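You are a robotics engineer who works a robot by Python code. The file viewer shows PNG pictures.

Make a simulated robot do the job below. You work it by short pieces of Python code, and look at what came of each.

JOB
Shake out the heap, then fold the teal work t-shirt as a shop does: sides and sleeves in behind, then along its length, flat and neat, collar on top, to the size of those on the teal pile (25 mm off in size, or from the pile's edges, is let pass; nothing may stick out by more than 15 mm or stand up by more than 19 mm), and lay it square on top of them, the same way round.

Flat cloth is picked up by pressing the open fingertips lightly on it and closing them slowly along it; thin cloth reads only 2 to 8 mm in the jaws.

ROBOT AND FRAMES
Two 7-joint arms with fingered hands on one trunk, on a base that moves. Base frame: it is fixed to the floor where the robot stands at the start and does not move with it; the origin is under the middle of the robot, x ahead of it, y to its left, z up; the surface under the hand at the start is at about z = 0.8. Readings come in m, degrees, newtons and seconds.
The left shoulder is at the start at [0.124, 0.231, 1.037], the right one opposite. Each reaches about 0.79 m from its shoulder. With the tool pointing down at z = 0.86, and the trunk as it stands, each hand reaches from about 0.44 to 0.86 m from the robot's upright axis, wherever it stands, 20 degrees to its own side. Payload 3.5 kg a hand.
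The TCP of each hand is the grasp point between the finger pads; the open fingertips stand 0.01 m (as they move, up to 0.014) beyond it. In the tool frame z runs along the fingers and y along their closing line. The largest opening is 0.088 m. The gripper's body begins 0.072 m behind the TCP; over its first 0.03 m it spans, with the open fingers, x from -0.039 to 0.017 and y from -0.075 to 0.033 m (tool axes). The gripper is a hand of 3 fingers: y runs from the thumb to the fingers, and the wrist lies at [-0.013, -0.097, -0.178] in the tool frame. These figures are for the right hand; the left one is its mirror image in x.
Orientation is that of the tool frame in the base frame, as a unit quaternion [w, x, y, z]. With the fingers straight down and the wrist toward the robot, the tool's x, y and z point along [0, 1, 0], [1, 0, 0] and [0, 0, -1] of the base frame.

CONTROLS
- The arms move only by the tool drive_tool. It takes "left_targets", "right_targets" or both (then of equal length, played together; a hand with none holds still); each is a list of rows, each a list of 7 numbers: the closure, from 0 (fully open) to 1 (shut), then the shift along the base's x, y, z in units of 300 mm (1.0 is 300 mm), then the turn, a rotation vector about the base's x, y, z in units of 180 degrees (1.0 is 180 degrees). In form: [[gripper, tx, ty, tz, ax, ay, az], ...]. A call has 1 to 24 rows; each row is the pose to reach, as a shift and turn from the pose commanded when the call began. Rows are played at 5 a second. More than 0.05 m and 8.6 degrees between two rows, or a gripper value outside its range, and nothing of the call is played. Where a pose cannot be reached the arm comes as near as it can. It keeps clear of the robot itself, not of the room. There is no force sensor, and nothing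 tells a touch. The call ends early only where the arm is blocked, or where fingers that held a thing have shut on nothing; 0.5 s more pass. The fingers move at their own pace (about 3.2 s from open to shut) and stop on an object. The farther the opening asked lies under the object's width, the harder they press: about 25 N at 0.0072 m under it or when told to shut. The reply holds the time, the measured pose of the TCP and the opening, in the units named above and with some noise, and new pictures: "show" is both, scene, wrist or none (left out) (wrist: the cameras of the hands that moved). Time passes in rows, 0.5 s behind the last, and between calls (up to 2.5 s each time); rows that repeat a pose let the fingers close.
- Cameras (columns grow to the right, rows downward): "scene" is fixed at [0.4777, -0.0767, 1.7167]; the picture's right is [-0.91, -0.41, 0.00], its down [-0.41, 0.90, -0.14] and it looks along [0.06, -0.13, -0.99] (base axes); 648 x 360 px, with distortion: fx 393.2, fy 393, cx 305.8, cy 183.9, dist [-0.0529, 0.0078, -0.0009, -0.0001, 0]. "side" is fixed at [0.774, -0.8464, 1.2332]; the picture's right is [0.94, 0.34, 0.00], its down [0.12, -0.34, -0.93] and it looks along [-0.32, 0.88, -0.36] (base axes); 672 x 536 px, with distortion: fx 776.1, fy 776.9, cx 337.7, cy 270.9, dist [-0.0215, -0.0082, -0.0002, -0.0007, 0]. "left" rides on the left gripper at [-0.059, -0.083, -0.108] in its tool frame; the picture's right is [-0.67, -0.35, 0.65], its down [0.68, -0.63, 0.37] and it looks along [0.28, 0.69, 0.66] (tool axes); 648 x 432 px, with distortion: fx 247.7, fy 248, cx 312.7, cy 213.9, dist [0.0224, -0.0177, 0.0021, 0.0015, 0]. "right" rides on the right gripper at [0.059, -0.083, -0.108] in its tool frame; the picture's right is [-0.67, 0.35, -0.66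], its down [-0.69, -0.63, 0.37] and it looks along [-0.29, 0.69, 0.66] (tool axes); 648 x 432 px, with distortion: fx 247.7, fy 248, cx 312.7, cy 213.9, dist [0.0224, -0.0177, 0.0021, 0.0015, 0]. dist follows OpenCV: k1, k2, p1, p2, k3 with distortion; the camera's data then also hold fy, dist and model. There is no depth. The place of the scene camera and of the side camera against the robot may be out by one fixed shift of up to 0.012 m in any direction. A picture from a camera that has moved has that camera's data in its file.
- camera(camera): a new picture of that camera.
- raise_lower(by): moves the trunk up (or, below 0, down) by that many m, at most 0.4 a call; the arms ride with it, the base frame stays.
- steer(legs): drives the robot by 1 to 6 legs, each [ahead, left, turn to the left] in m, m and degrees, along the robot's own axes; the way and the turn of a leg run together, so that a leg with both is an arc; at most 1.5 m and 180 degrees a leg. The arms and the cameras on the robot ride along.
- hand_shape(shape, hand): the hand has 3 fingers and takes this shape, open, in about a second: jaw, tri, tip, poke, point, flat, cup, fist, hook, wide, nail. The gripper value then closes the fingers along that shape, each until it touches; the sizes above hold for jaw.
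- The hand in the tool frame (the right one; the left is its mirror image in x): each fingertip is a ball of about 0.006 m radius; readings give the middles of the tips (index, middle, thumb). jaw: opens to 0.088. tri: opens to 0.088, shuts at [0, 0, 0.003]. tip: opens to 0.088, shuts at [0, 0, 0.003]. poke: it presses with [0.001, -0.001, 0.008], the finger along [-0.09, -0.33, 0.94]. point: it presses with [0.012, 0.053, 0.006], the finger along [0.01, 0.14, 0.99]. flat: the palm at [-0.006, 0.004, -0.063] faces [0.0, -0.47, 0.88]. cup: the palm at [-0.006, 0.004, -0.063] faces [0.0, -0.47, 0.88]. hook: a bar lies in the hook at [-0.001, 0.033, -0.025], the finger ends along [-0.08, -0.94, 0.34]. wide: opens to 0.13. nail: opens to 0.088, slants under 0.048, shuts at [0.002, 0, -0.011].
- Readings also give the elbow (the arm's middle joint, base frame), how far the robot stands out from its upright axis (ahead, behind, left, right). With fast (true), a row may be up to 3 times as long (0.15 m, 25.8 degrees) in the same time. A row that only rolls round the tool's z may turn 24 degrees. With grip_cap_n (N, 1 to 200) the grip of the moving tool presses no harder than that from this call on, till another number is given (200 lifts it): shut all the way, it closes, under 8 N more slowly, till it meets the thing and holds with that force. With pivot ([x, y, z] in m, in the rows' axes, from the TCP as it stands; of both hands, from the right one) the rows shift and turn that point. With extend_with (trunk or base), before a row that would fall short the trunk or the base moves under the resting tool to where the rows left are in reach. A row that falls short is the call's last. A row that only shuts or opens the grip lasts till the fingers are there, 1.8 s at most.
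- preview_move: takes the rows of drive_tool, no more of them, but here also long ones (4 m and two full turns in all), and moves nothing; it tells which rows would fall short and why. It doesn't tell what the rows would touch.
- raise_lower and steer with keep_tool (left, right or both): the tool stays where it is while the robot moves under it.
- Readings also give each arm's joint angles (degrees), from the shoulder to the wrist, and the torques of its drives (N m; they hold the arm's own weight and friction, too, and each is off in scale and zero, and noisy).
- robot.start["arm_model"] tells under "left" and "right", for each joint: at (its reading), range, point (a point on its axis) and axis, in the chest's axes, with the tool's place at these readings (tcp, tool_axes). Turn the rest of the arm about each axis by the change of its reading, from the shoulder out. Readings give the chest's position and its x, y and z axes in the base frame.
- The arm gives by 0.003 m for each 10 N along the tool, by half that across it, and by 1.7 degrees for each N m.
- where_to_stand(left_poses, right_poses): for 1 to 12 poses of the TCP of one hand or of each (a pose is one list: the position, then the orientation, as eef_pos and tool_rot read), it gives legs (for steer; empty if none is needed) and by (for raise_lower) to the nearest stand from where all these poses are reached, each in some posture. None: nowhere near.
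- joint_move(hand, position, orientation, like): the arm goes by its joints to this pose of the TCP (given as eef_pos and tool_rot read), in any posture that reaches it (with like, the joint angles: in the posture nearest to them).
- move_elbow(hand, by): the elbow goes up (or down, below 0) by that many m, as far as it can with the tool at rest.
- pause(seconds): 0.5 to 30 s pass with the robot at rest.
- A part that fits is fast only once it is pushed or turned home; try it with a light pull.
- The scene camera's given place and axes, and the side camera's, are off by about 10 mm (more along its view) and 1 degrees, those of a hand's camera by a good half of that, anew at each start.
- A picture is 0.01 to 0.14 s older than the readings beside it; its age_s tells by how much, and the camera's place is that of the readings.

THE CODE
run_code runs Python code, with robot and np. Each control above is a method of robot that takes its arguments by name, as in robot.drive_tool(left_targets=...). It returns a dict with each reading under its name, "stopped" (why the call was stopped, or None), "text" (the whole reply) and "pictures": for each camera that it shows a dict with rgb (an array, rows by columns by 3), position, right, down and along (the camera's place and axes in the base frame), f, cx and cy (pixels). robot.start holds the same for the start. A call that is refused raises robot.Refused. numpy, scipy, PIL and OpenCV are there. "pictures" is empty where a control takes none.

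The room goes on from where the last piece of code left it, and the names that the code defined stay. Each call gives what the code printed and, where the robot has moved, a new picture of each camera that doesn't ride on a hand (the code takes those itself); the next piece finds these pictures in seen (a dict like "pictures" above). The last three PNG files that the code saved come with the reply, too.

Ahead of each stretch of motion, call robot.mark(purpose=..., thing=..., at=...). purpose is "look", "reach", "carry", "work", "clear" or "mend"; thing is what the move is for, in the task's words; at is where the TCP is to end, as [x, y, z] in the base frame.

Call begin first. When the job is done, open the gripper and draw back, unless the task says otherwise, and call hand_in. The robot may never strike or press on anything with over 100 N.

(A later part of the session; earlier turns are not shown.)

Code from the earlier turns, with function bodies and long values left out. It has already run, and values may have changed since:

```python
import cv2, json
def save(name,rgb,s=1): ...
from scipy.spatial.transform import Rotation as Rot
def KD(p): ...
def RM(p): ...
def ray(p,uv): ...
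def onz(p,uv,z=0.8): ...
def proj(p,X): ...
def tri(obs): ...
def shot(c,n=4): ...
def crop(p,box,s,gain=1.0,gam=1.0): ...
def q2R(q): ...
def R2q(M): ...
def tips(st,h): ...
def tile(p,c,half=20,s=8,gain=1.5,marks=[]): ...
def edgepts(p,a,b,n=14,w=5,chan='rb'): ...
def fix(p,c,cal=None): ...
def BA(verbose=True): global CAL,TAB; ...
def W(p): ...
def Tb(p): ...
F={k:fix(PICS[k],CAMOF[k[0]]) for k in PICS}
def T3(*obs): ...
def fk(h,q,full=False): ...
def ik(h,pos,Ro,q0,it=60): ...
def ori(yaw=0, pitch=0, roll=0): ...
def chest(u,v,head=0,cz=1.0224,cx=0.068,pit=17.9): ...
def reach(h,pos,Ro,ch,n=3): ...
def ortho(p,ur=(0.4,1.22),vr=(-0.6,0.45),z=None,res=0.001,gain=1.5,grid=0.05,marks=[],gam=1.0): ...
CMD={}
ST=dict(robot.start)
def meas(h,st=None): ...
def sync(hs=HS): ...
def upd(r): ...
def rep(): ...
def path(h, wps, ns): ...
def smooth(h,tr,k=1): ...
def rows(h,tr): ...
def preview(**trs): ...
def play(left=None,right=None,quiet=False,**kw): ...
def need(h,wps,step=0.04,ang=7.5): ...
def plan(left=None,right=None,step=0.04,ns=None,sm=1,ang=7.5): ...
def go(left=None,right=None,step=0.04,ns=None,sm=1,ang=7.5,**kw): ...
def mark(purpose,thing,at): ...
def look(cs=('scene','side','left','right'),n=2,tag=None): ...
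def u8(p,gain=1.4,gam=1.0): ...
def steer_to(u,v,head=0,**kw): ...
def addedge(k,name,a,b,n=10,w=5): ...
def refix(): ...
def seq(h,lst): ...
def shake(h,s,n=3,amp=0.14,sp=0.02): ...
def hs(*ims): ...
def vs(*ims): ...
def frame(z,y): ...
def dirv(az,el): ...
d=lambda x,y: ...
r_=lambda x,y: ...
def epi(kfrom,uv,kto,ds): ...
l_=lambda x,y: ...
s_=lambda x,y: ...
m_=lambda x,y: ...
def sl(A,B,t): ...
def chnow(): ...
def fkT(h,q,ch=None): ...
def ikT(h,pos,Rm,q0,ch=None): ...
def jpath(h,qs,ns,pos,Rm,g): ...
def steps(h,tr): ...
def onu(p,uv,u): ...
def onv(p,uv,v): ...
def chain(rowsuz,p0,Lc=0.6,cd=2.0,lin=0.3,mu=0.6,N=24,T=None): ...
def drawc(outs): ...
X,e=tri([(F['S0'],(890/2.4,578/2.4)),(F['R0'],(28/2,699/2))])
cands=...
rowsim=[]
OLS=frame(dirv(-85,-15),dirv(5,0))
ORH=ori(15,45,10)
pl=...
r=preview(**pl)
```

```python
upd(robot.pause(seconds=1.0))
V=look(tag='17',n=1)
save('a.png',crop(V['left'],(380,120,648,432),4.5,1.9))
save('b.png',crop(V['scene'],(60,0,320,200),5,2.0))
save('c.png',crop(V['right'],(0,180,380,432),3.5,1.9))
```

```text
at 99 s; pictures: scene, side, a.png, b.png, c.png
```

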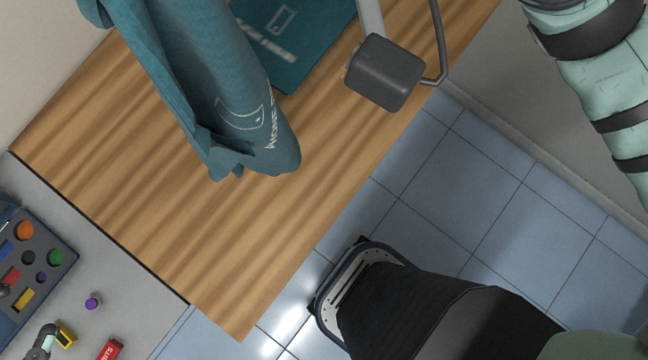

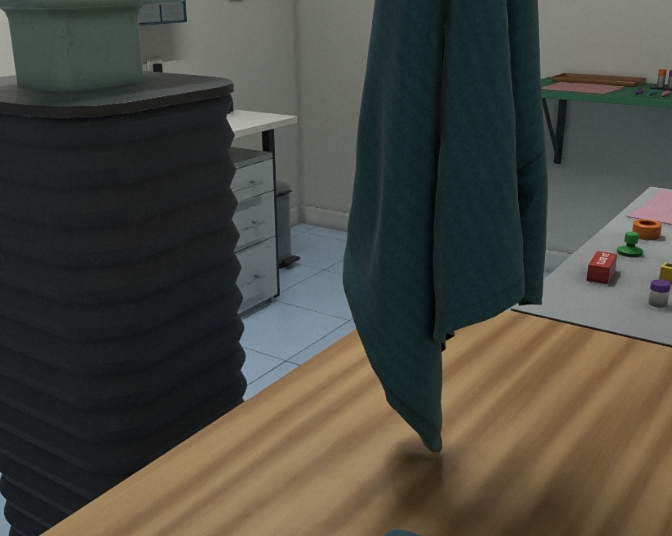

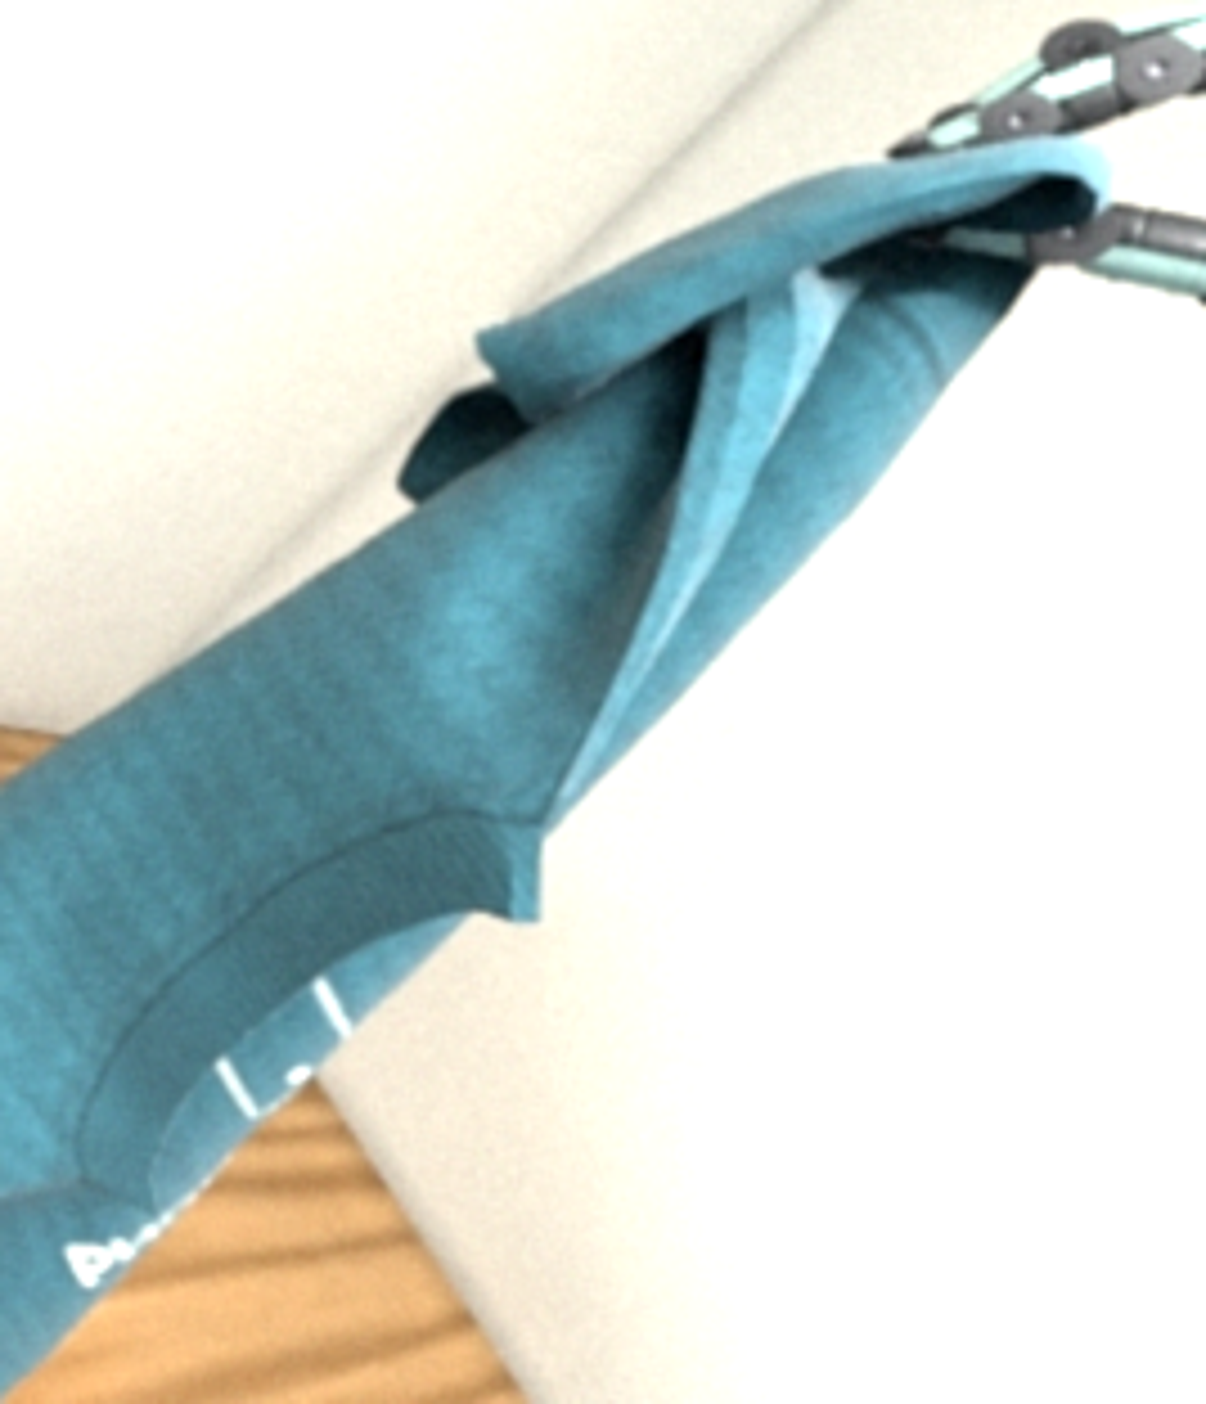

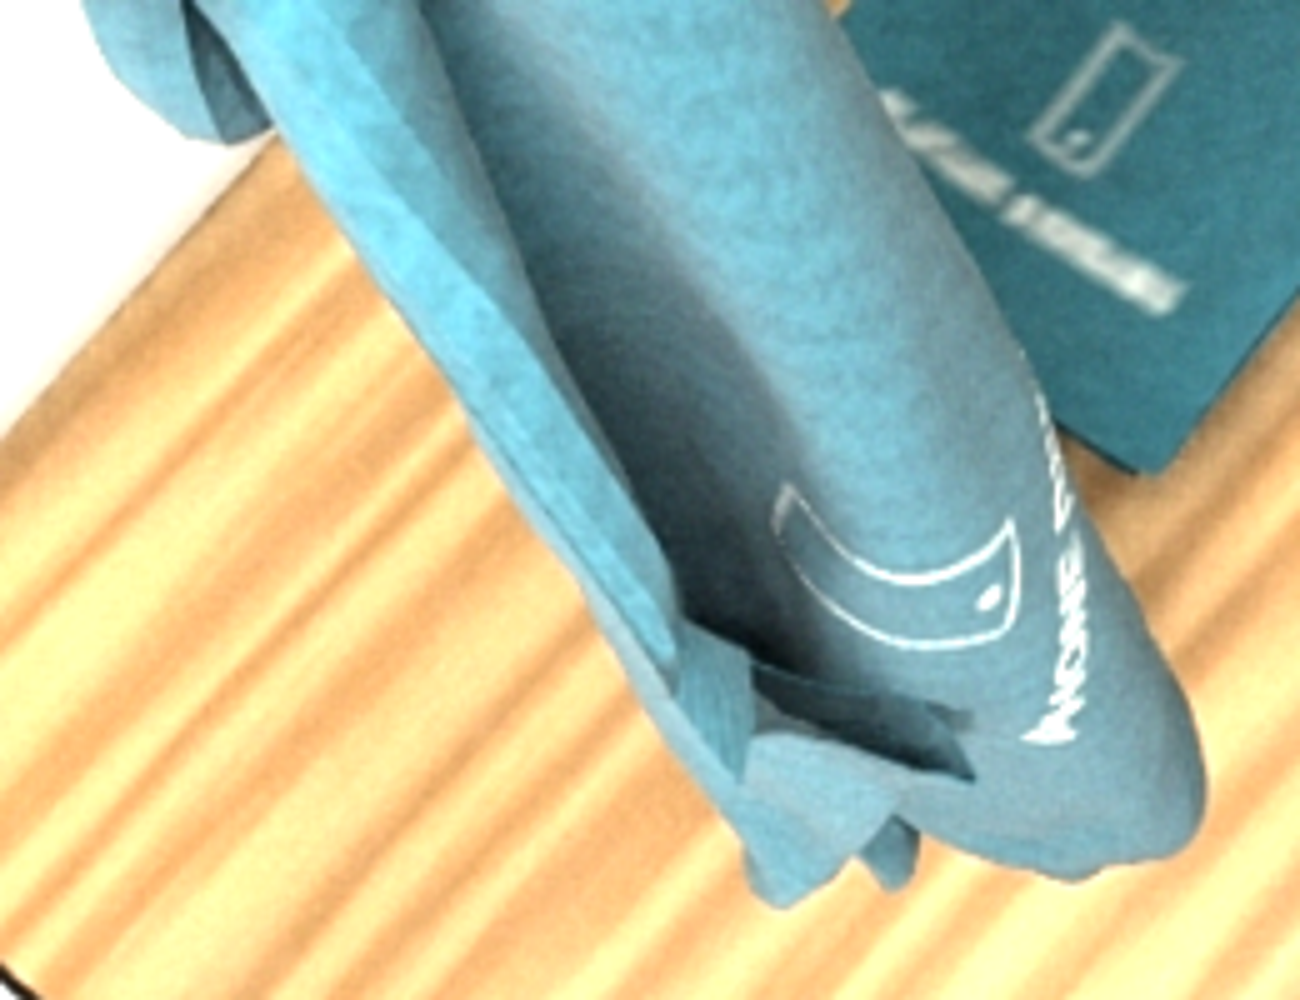

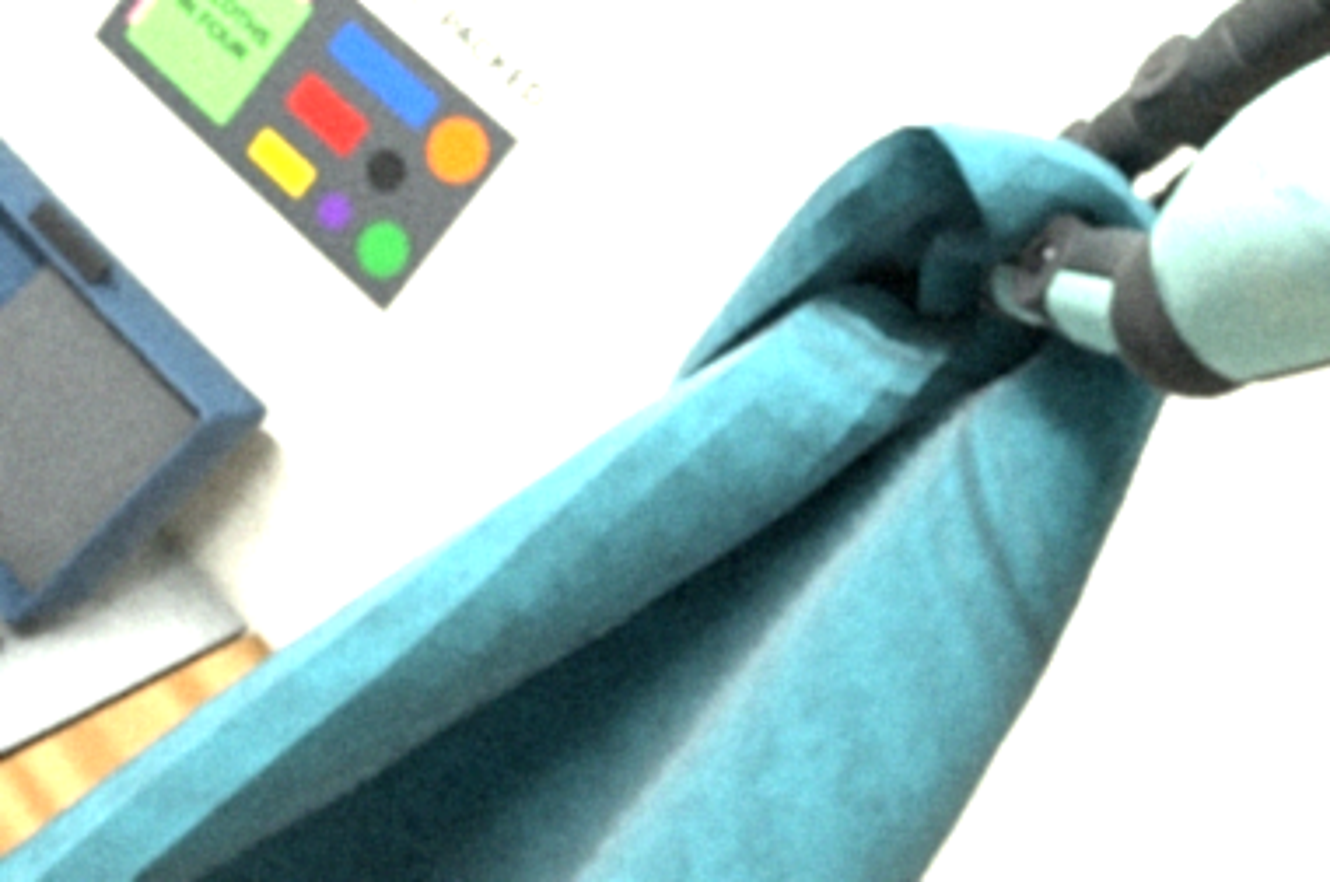

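```python
l_=lambda x,y:('L17',(380+x/4.5-.39,120+y/4.5-.39));s_=lambda x,y:('S17',(60+x/5-.4,y/5-.4));r_=lambda x,y:('R17',(x/3.5-.36,180+y/3.5-.36))
A_,e=T3(l_(545,822),s_(677,685));print('HPS1',A_,e)
print('tip1',T3(l_(538,918),s_(740,783)))
B_,e=T3(l_(80,1182),s_(900,792));print('HPS2',B_,e,np.linalg.norm(A_-B_))
print('tip2',T3(l_(155,1205),s_(973,778)))
print('shoulder tip',T3(l_(800,272),r_(830,290)),T3(l_(862,285),r_(945,355)))
a=crop(F['S17'],(80,0,260,180),5,2.2);b=crop(F['R17'],(0,220,300,432),3,2.0)
for q,col in(((640,650),(255,0,0)),((715,490),(255,255,0)),((680,510),(0,255,0)),((745,490),(255,0,255)),((748,300),(0,0,255))):
    ds=np.arange(0.26,0.40,0.01)
    for im,k,o,s in((a,'S17',(80,0),5),(b,'R17',(0,220),3)):
        uv,X=epi(*l_(*q),k,ds)
        for (x,y),dd in zip(uv,ds):
            c=(int((x-o[0]+.5)*s),int((y-o[1]+.5)*s));cv2.circle(im,c,2,col,-1);cv2.putText(im,'%d'%round(dd*100),c,0,0.4,col,1)
    print(q,X[[4,6,8]].round(3).tolist())
save('a.png',hs(a,b))
```

```text
HPS1 [0.5986 0.0317 1.4012] [[0.6, 1.2], [-1.2, -0.8]]
tip1 (array([0.5845, 0.0377, 1.3885]), [[1.0, 1.9], [-1.7, -1.1]])
HPS2 [0.6026 0.012  1.2297] [[0.1, 0.4], [-0.3, -0.3]] 0.17270862170331422
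tip2 (array([ 0.5897, -0.0012,  1.2392]), [[0.7, 2.1], [-1.4, -1.1]])
shoulder tip (array([0.6584, 0.0046, 1.5175]), [[1.3, -2.9], [-2.7, 4.6]]) (array([ 0.6565, -0.0167,  1.5226]), [[1.1, -2.4], [-2.2, 4.2]])
(640, 650) [[0.614, 0.03, 1.439], [0.619, 0.011, 1.436], [0.625, -0.008, 1.433]]
(715, 490) [[0.627, 0.031, 1.471], [0.633, 0.013, 1.471], [0.64, -0.006, 1.47]]
(680, 510) [[0.628, 0.032, 1.465], [0.634, 0.013, 1.464], [0.641, -0.005, 1.462]]
(745, 490) [[0.624, 0.03, 1.474], [0.63, 0.011, 1.474], [0.637, -0.008, 1.473]]
(748, 300) [[0.645, 0.039, 1.503], [0.653, 0.021, 1.504], [0.661, 0.003, 1.505]]
at 99 s; pictures: a.png
```

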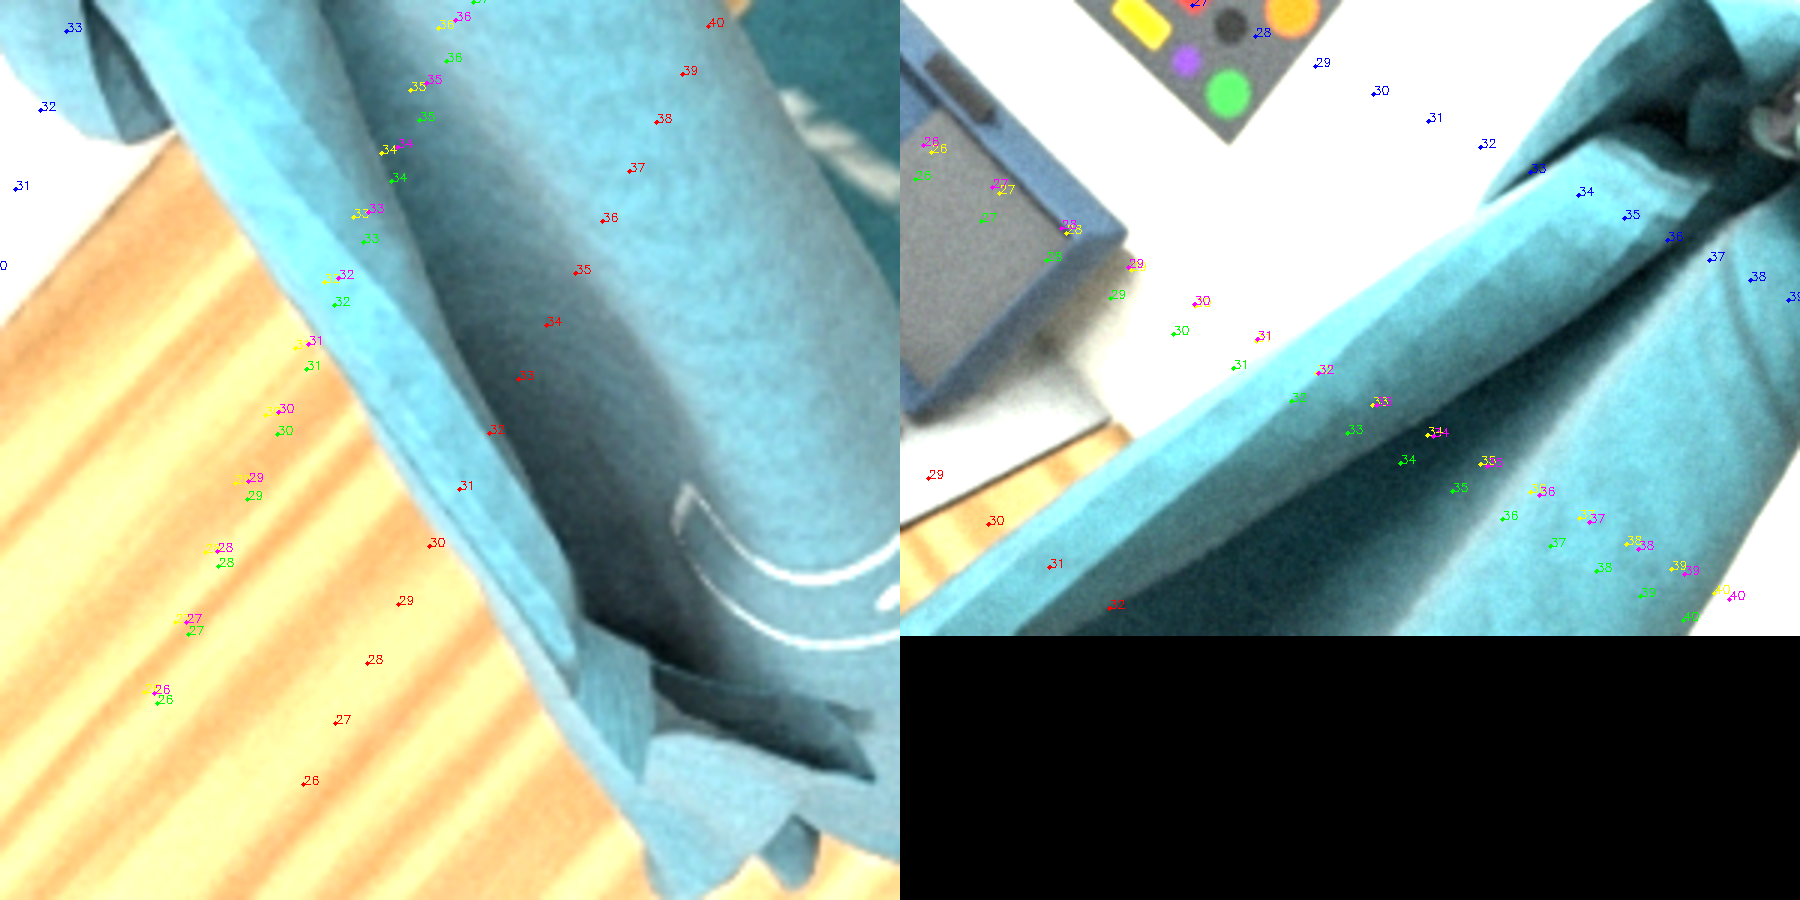

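```python
print('side cam in L17',proj(F['L17'],F['D17']['position']),'L10',proj(F['L10'],F['D17']['position']))
def hsph(h,p,Rm):
    s=1 if h=='right' else -1
    Q=[((0,0,-0.01),0.02),((0,0.03,-0.05),0.02),((0,-0.035,-0.05),0.02),((0,0.01,-0.085),0.028),((0,-0.03,-0.11),0.03),((-0.013*s,-0.07,-0.15),0.045),((-0.013*s,-0.097,-0.178),0.05),((0.075*s,-0.09,-0.115),0.03),((0.05*s,-0.095,-0.145),0.025)]
    return np.array([np.array(p)+Rm@np.array(q) for q,r in Q]),np.array([r for q,r in Q])
def clear(pl_,Rl,pr,Rr):
    a,ra=hsph('left',pl_,Rl);b,rb=hsph('right',pr,Rr)
    return (np.linalg.norm(a[:,None]-b[None],axis=2)-ra[:,None]-rb[None]).min()
def track(h,tr,q=None,ch=None):
    q=np.array(ST[h+'_joint angles'] if q is None else q);em=0;jm=0
    for a in tr:
        q1,e,_=ikT(h,a[0],a[1],q,ch);jm=max(jm,abs(q1-q).max());q=q1;em=max(em,e)
    return q,em,jm
E0=np.array([0.638,0.019,1.44])-CMD['right'][0]
for dpsi in(0,-30,-50):
  for pitch,roll in((45,10),(20,25),(15,40)):
    Rr=ori(15+dpsi,pitch,roll);pr=np.array([0.66,-0.02,1.50]);Gp=pr+Rot.from_euler('z',dpsi,degrees=True).apply(E0)
    qr,er,jr=track('right',plan(right=[(pr,Rr,1)])['right'])
    for rel in(-15,-35):
        Rl=frame(dirv(dpsi+rel,-15),dirv(dpsi+rel+90,0))
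        ql,el,jl=track('left',plan(left=[(Gp-0.07*Rl[:,2],Rl,0.6),(Gp,Rl,0.6)])['left'])
        print(dpsi,pitch,roll,rel,'clear %.3f'%clear(Gp,Rl,pr,Rr),'R',qr.round(),round(er,3),'L',ql.round(),round(el,3),round(jl))
```

```text
side cam in L17 [[463.5163 254.7512]] L10 [[430.9882  -0.363 ]]
0 45 10 -15 clear -0.006 R [ 73.  41. -23. 101.  61. -79.  64.] 0.0 L [  65.  -15.  -25.   84.   -4. -124.  169.] 0.0 29
0 45 10 -35 clear -0.028 R [ 73.  41. -23. 101.  61. -79.  64.] 0.0 L [  66.    6.  -35.   99.   23. -117.  169.] 0.0 32
0 20 25 -15 clear 0.040 R [ 84.  40. -22.  79.  95. -93.  63.] 0.0 L [  65.  -15.  -25.   84.   -4. -124.  169.] 0.0 29
0 20 25 -35 clear 0.046 R [ 84.  40. -22.  79.  95. -93.  63.] 0.0 L [  66.    6.  -35.   99.   23. -117.  169.] 0.0 32
0 15 40 -15 clear 0.055 R [ 81.  39. -18.  73. 104. -90.  62.] 0.0 L [  65.  -15.  -25.   84.   -4. -124.  169.] 0.0 29
0 15 40 -35 clear 0.074 R [ 81.  39. -18.  73. 104. -90.  62.] 0.0 L [  66.    6.  -35.   99.   23. -117.  169.] 0.0 32
-30 45 10 -15 clear -0.006 R [  82.   32.  -33.  100.   48. -117.   98.] 0.0 L [  70.   20.  -42.   99.   34. -100.  169.] 0.0 29
-30 45 10 -35 clear -0.028 R [  82.   32.  -33.  100.   48. -117.   98.] 0.0 L [ 73.  35. -48. 100.  42. -67. 153.] 0.0 26
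-30 20 25 -15 clear 0.040 R [  87.   37.  -28.   88.   78. -114.  104.] 0.0 L [  70.   20.  -42.   99.   34. -100.  169.] 0.0 29
-30 20 25 -35 clear 0.046 R [  87.   37.  -28.   88.   78. -114.  104.] 0.0 L [ 73.  35. -48. 100.  42. -67. 153.] 0.0 26
-30 15 40 -15 clear 0.055 R [  81.   38.  -22.   90.   79. -102.  104.] 0.0 L [  70.   20.  -42.   99.   34. -100.  169.] 0.0 29
-30 15 40 -35 clear 0.074 R [  81.   38.  -22.   90.   79. -102.  104.] 0.0 L [ 73.  35. -48. 100.  42. -67. 153.] 0.0 26
-50 45 10 -15 clear -0.006 R [  86.   20.  -35.   88.   44. -141.  114.] 0.0 L [ 74.  34. -48.  96.  42. -64. 151.] 0.0 25
-50 45 10 -35 clear -0.028 R [  86.   20.  -35.   88.   44. -141.  114.] 0.0 L [ 75.  38. -49.  86.  70. -38. 110.] 0.0 8
-50 20 25 -15 clear 0.040 R [  90.   28.  -29.   85.   75. -138.  129.] 0.0 L [ 74.  34. -48.  96.  42. -64. 151.] 0.0 25
-50 20 25 -35 clear 0.046 R [  90.   28.  -29.   85.   75. -138.  129.] 0.0 L [ 75.  38. -49.  86.  70. -38. 110.] 0.0 8
-50 15 40 -15 clear 0.055 R [  84.   31.  -24.   92.   71. -125.  129.] 0.0 L [ 74.  34. -48.  96.  42. -64. 151.] 0.0 25
-50 15 40 -35 clear 0.074 R [  84.   31.  -24.   92.   71. -125.  129.] 0.0 L [ 75.  38. -49.  86.  70. -38. 110.] 0.0 8
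at 99 s; pictures: none, as the robot has not moved
```

```python
Rr=ori(-32,25,22);pr=np.array([0.65,-0.02,1.53])
Gp=pr+Rot.from_euler('z',-47,degrees=True).apply(E0);Rl=frame(dirv(-78,-15),dirv(12,0))
mark('reach','shoulder seam of the teal work t-shirt, at the first fold line',Gp)
pl=plan(left=[(Gp-0.12*Rl[:,2],Rl,0.6)],right=[(pr,Rr,1)],ang=5)
r=preview(**pl)
if 'every row' in r['text']:
    play(**pl)
    upd(robot.pause(seconds=2.0))
    V=look(tag='18',n=1)
    save('a.png',crop(V['left'],(300,60,648,432),3.2,1.9))
    save('b.png',hs(crop(V['scene'],(40,0,340,260),2.6,2.0),crop(V['right'],(0,130,400,432),2.1,1.9)))
```

```text
every row is in reach
left fingertips at the last pose, as now bent (base frame): [[0.68, -0.025, 1.462], [0.68, -0.021, 1.448], [0.623, -0.022, 1.457]]
right fingertips at the last pose, as now bent (base frame): [[0.633, -0.173, 1.532], [0.62, -0.183, 1.526], [0.623, -0.169, 1.528]]
t 101.7 stopped None base [0.0846 0.0664] 0.2 chest [0.0582 0.0651 1.3575] 0.3 [-0.431, 0.023]
left [0.6378 0.1363 1.458 ] err mm [-1.6  0.2  1.9] deg 0.4 open 0.0356 q [73.0, 59.5, -42.1, 103.5, 77.2, -46.8, 121.2] elb [0.34 0.5  1.38]
right [ 0.6489 -0.0201  1.5317] err mm [-1.1 -0.1  1.7] deg 0.5 open 0.0 q [94.2, 28.9, -29.9, 85.5, 76.0, -141.3, 126.1] elb [ 0.41 -0.2   1.44]
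at 104 s; pictures: scene, side, a.png, b.png
```

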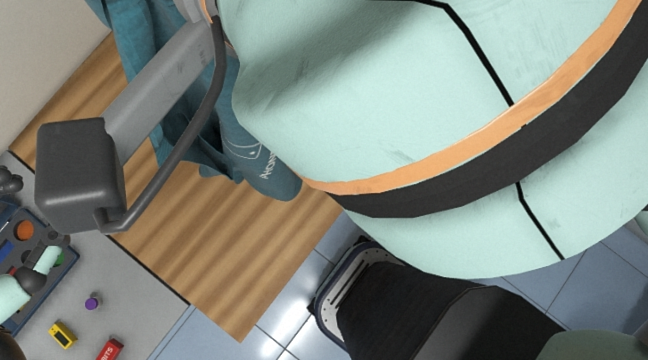

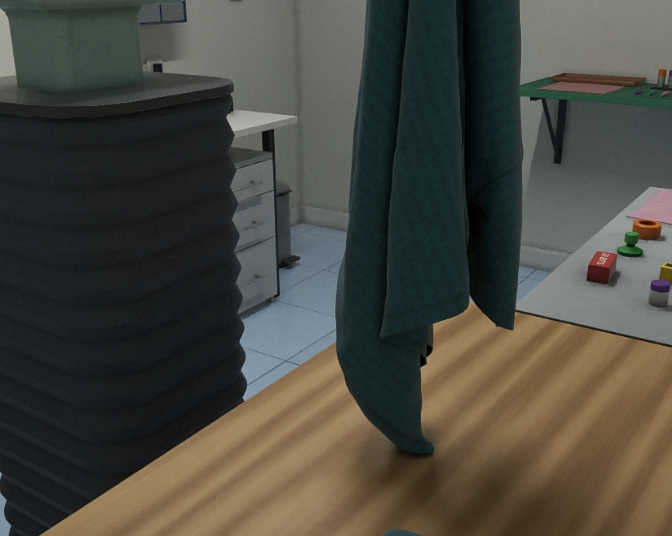

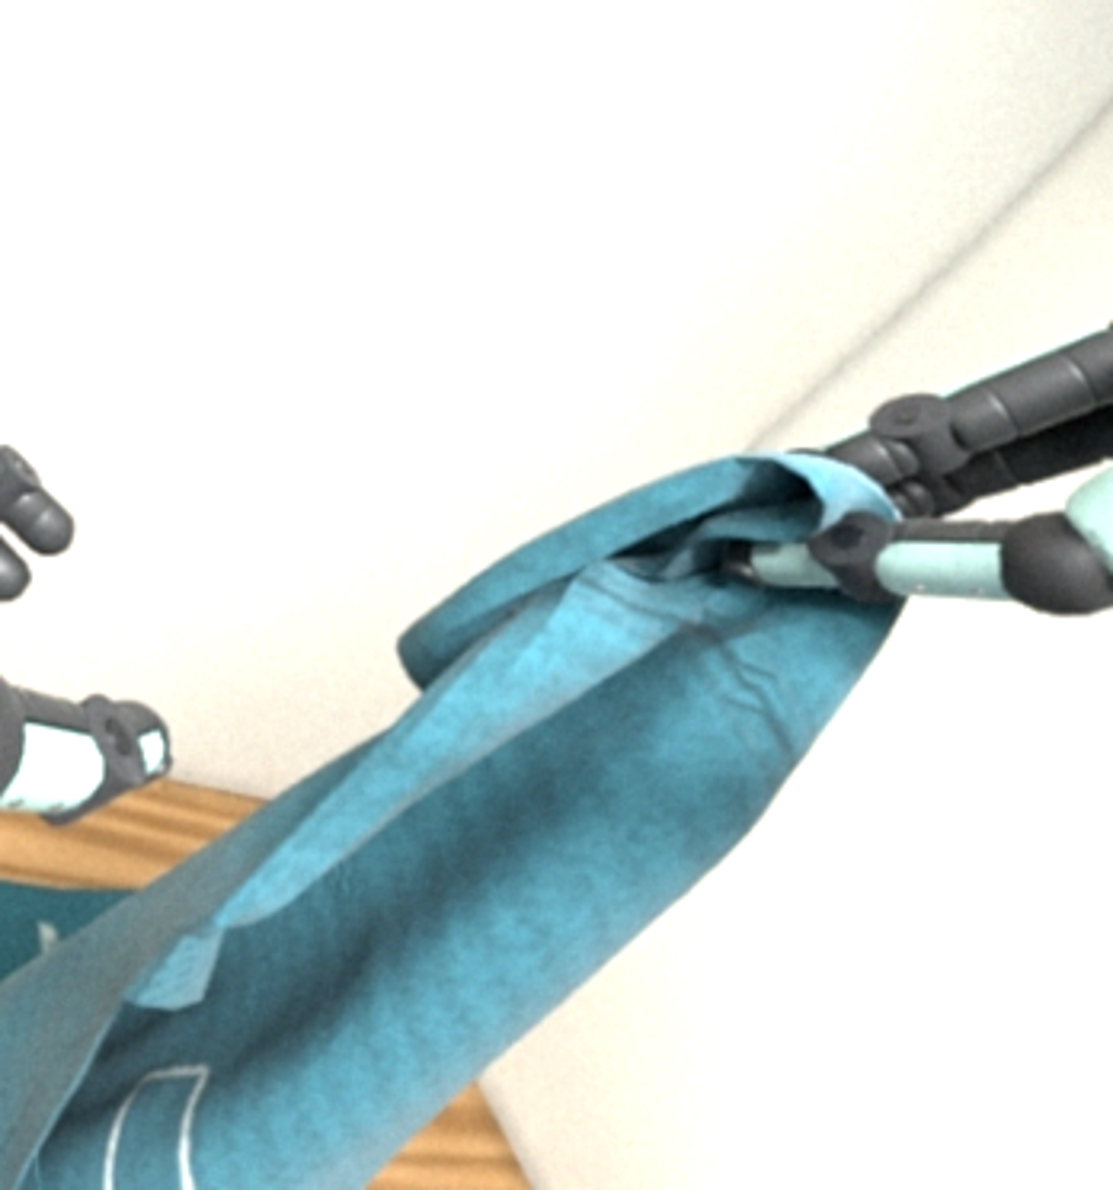

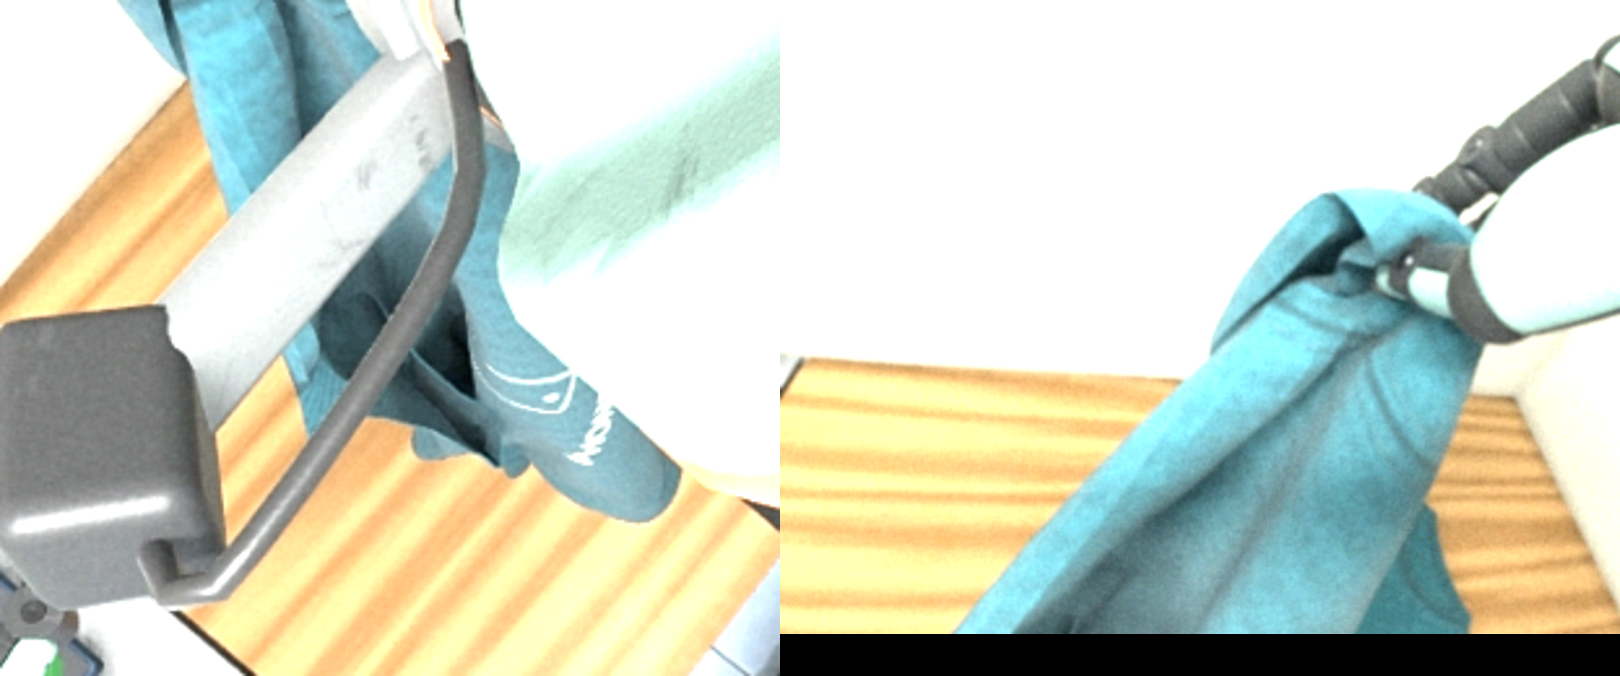

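```python
l_=lambda x,y:('L18',(300+x/3.2-.34,60+y/3.2-.34));r_=lambda x,y:('R18',((x-780)/2.1-.26,130+y/2.1-.26))
print('shoulder tip',T3(l_(582,584),r_(1283,300)),T3(l_(700,625),r_(1372,338)))
a=crop(F['S18'],(90,0,260,190),5,2.2);b=crop(F['R18'],(0,220,300,432),3,2.0)
for q,col in(((218,925),(255,0,0)),((340,790),(255,255,0)),((190,1007),(0,255,0)),((375,820),(255,0,255))):
    ds=np.arange(0.19,0.30,0.01)
    for im,k,o,s in((a,'S18',(90,0),5),(b,'R18',(0,220),3)):
        uv,X=epi(*l_(*q),k,ds)
        for (x,y),dd in zip(uv,ds):
            c=(int((x-o[0]+.5)*s),int((y-o[1]+.5)*s));cv2.circle(im,c,2,col,-1);cv2.putText(im,'%d'%round(dd*100),c,0,0.4,col,1)
    print(q,X[[2,3,4,5,6]].round(3).tolist())
save('a.png',hs(a,b))
```

```text
shoulder tip (array([ 0.6627, -0.0004,  1.4982]), [[-0.3, -1.1], [0.2, 1.4]]) (array([ 0.6469, -0.0219,  1.505 ]), [[0.2, 0.5], [-0.1, -0.7]])
(218, 925) [[0.618, 0.069, 1.404], [0.622, 0.063, 1.398], [0.626, 0.056, 1.391], [0.63, 0.05, 1.385], [0.634, 0.043, 1.378]]
(340, 790) [[0.633, 0.051, 1.438], [0.638, 0.044, 1.433], [0.642, 0.036, 1.428], [0.647, 0.029, 1.424], [0.652, 0.021, 1.419]]
(190, 1007) [[0.606, 0.074, 1.393], [0.609, 0.068, 1.386], [0.613, 0.062, 1.379], [0.616, 0.055, 1.372], [0.619, 0.049, 1.365]]
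(375, 820) [[0.626, 0.046, 1.439], [0.63, 0.038, 1.434], [0.634, 0.031, 1.43], [0.638, 0.023, 1.425], [0.643, 0.015, 1.42]]
at 104 s; pictures: a.png
```

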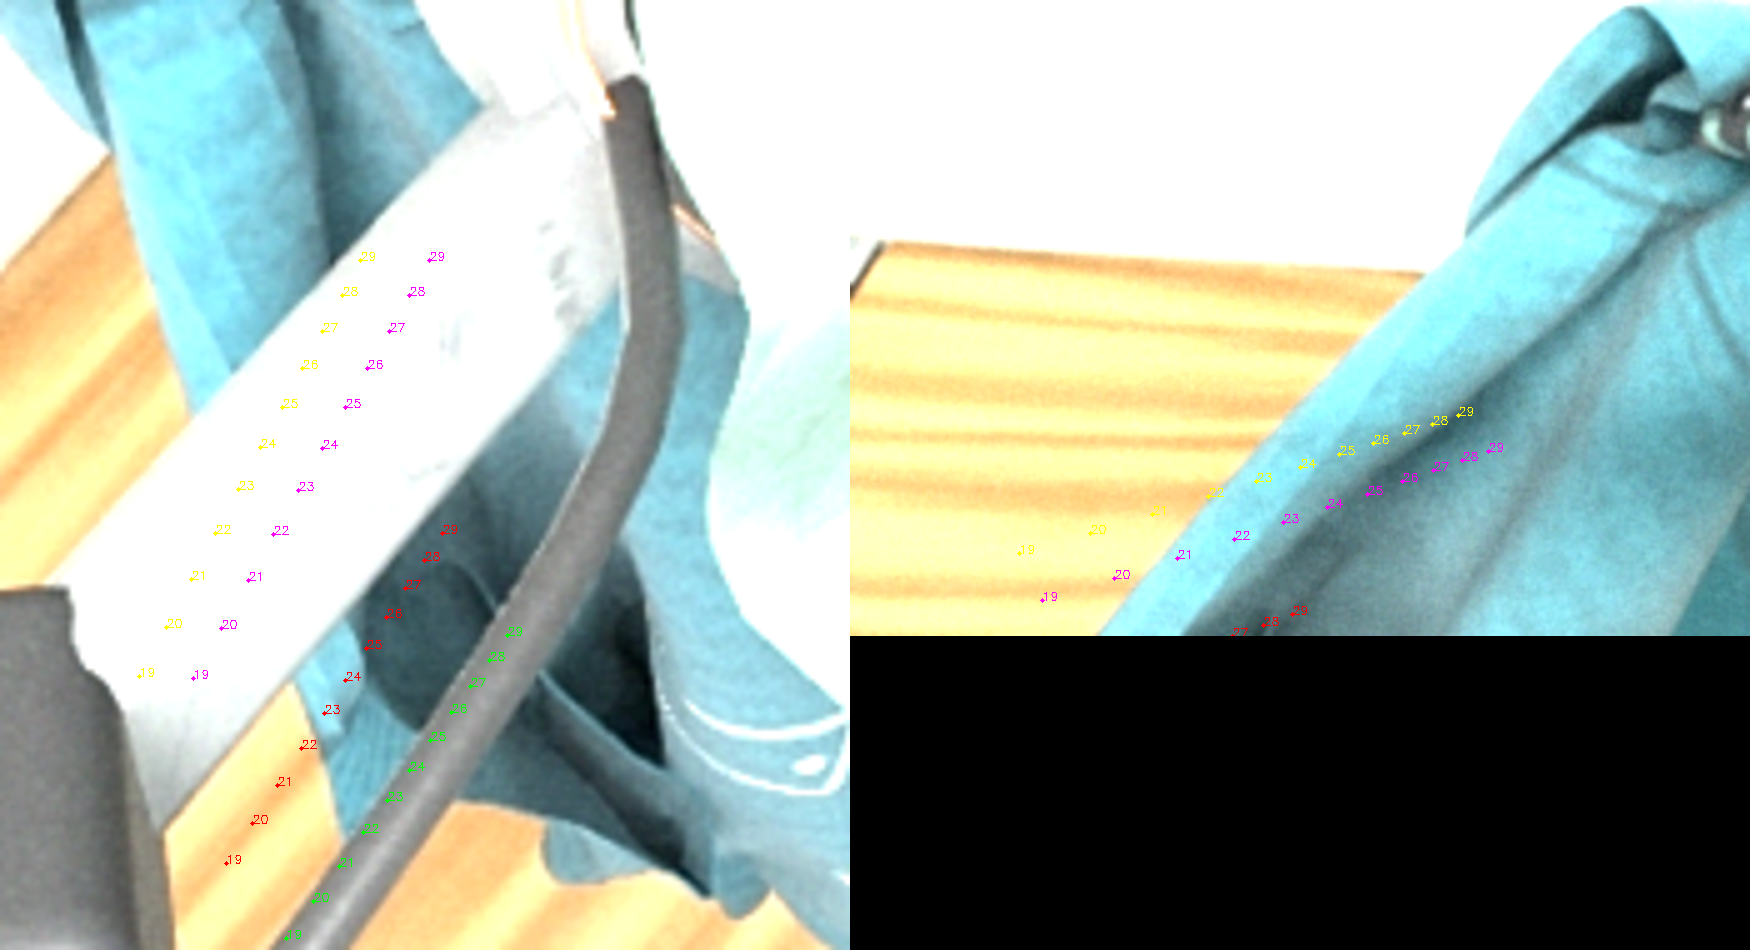

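```python
Rl=frame(dirv(-66,-15),dirv(24,0));Gp=np.array([0.651,0.022,1.433])
print(clear(Gp,Rl,*CMD['right']))
go(left=[(Gp-0.045*Rl[:,2],Rl,0.52)],step=0.025)
V=look(('left','right'),tag='19',n=1)
uv=proj(F['L19'],W([[0.625,0.058,1.393],[0.641,0.038,1.438],[0.663,0,1.498],Gp]))
a=crop(V['left'],(250,100,648,432),3.2,1.9)
for q in uv: cv2.drawMarker(a,(int((q[0]-250+.5)*3.2),int((q[1]-100+.5)*3.2)),(255,0,0),0,12,1)
save('a.png',a)
```

```text
0.02056049523306172
t 108.5 stopped None base [0.0846 0.0664] 0.2 chest [0.0582 0.0644 1.3575] 0.3 [-0.431, 0.023]
left [0.6317 0.0609 1.447 ] err mm [-1.6 -0.8  2.4] deg 0.2 open 0.0409 q [77.0, 45.1, -45.3, 108.5, 54.2, -70.9, 154.9] elb [0.39 0.43 1.37]
right [ 0.6485 -0.0207  1.5319] err mm [-1.5 -0.7  1.9] deg 0.3 open 0.0 q [94.2, 29.0, -29.8, 85.6, 76.2, -141.3, 125.9] elb [ 0.41 -0.2   1.44]
at 109 s; pictures: scene, side, a.png
```

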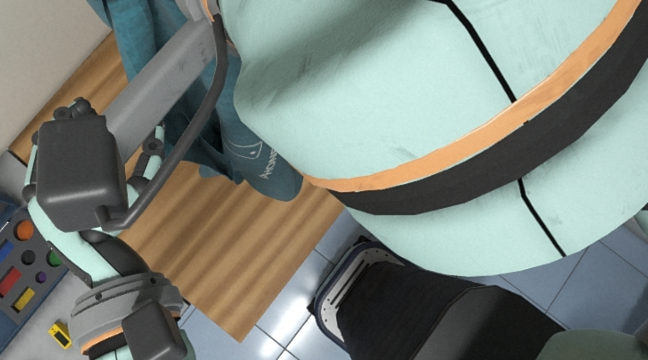

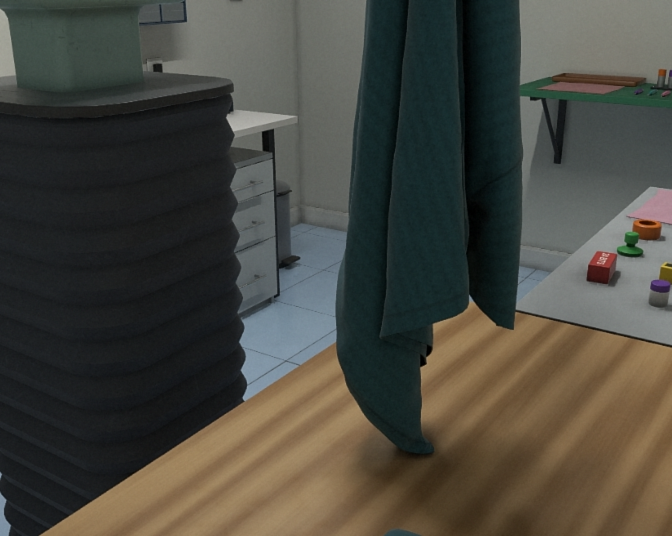

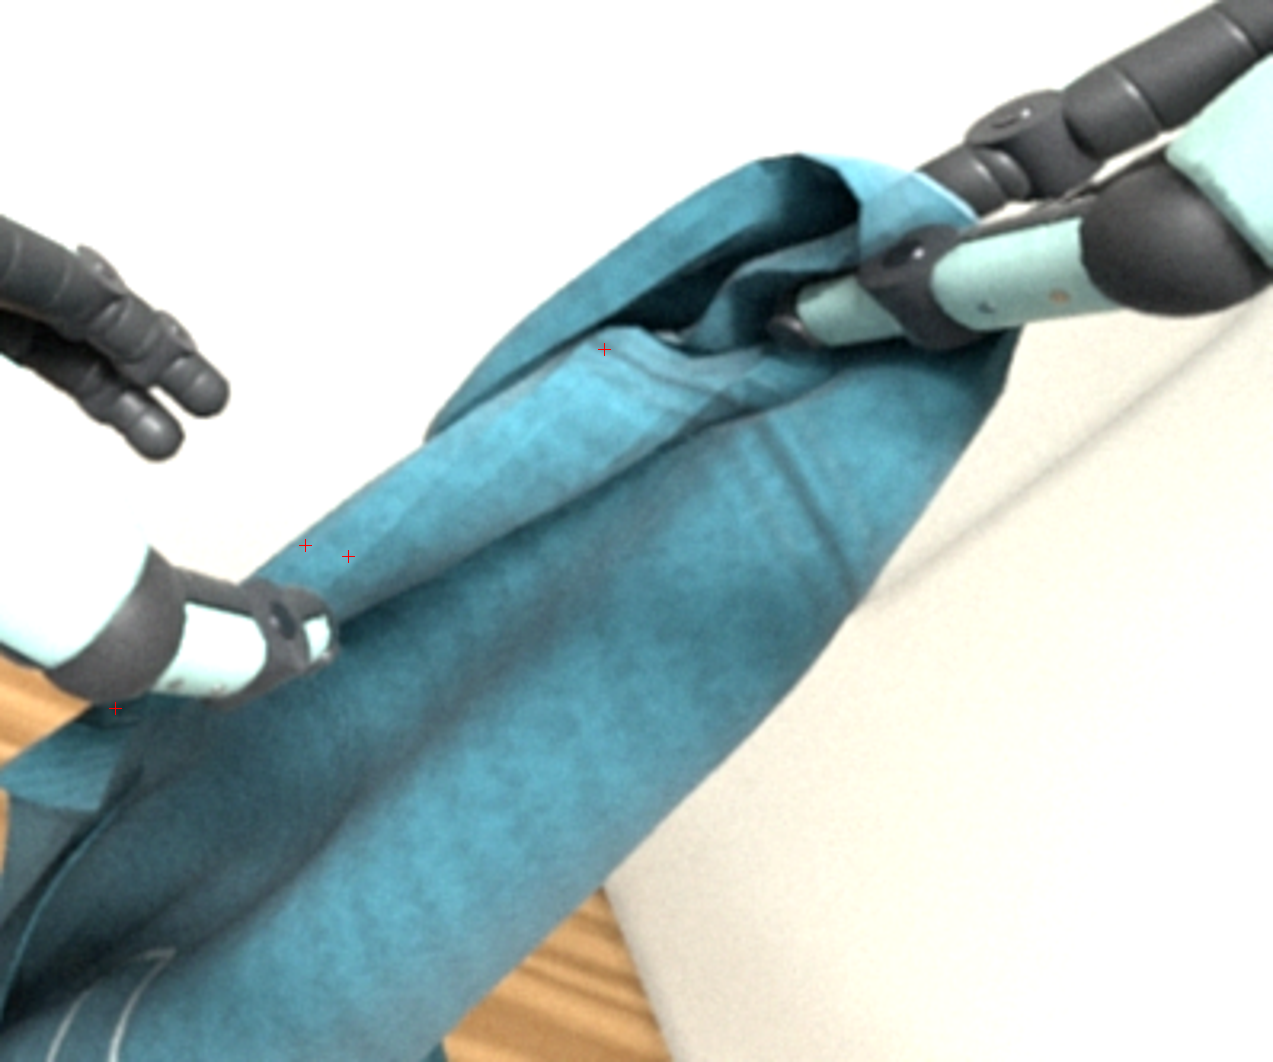

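```python
Gp=np.array([0.651,0.021,1.431])
go(left=[(Gp,Rl,0.52),(None,None,1)],ns=[3,2],sm=0)
V=look(('left','right'),tag='20',n=1)
print(ST['left_fingertips'])
save('a.png',hs(crop(V['left'],(200,100,648,432),2,1.9),crop(V['right'],(0,100,400,432),2,1.9)))
```

```text
t 116.1 stopped None base [0.0846 0.0664] 0.2 chest [0.0583 0.0643 1.3573] 0.3 [-0.431, 0.023]
left [0.6496 0.0205 1.4333] err mm [-1.4 -0.5  2.3] deg 0.1 open 0.0 q [79.3, 38.0, -49.0, 101.5, 49.0, -69.3, 155.8] elb [0.4  0.39 1.36]
right [ 0.6484 -0.021   1.5319] err mm [-1.6 -1.   1.9] deg 0.4 open 0.0 q [94.2, 29.0, -29.8, 85.6, 76.2, -141.4, 125.9] elb [ 0.41 -0.2   1.44]
[[-0.0052, 0.0036, 0.0028], [0.0097, -0.0014, 0.0035], [-0.0012, -0.0071, 0.0042]]
at 117 s; pictures: scene, side, a.png
```

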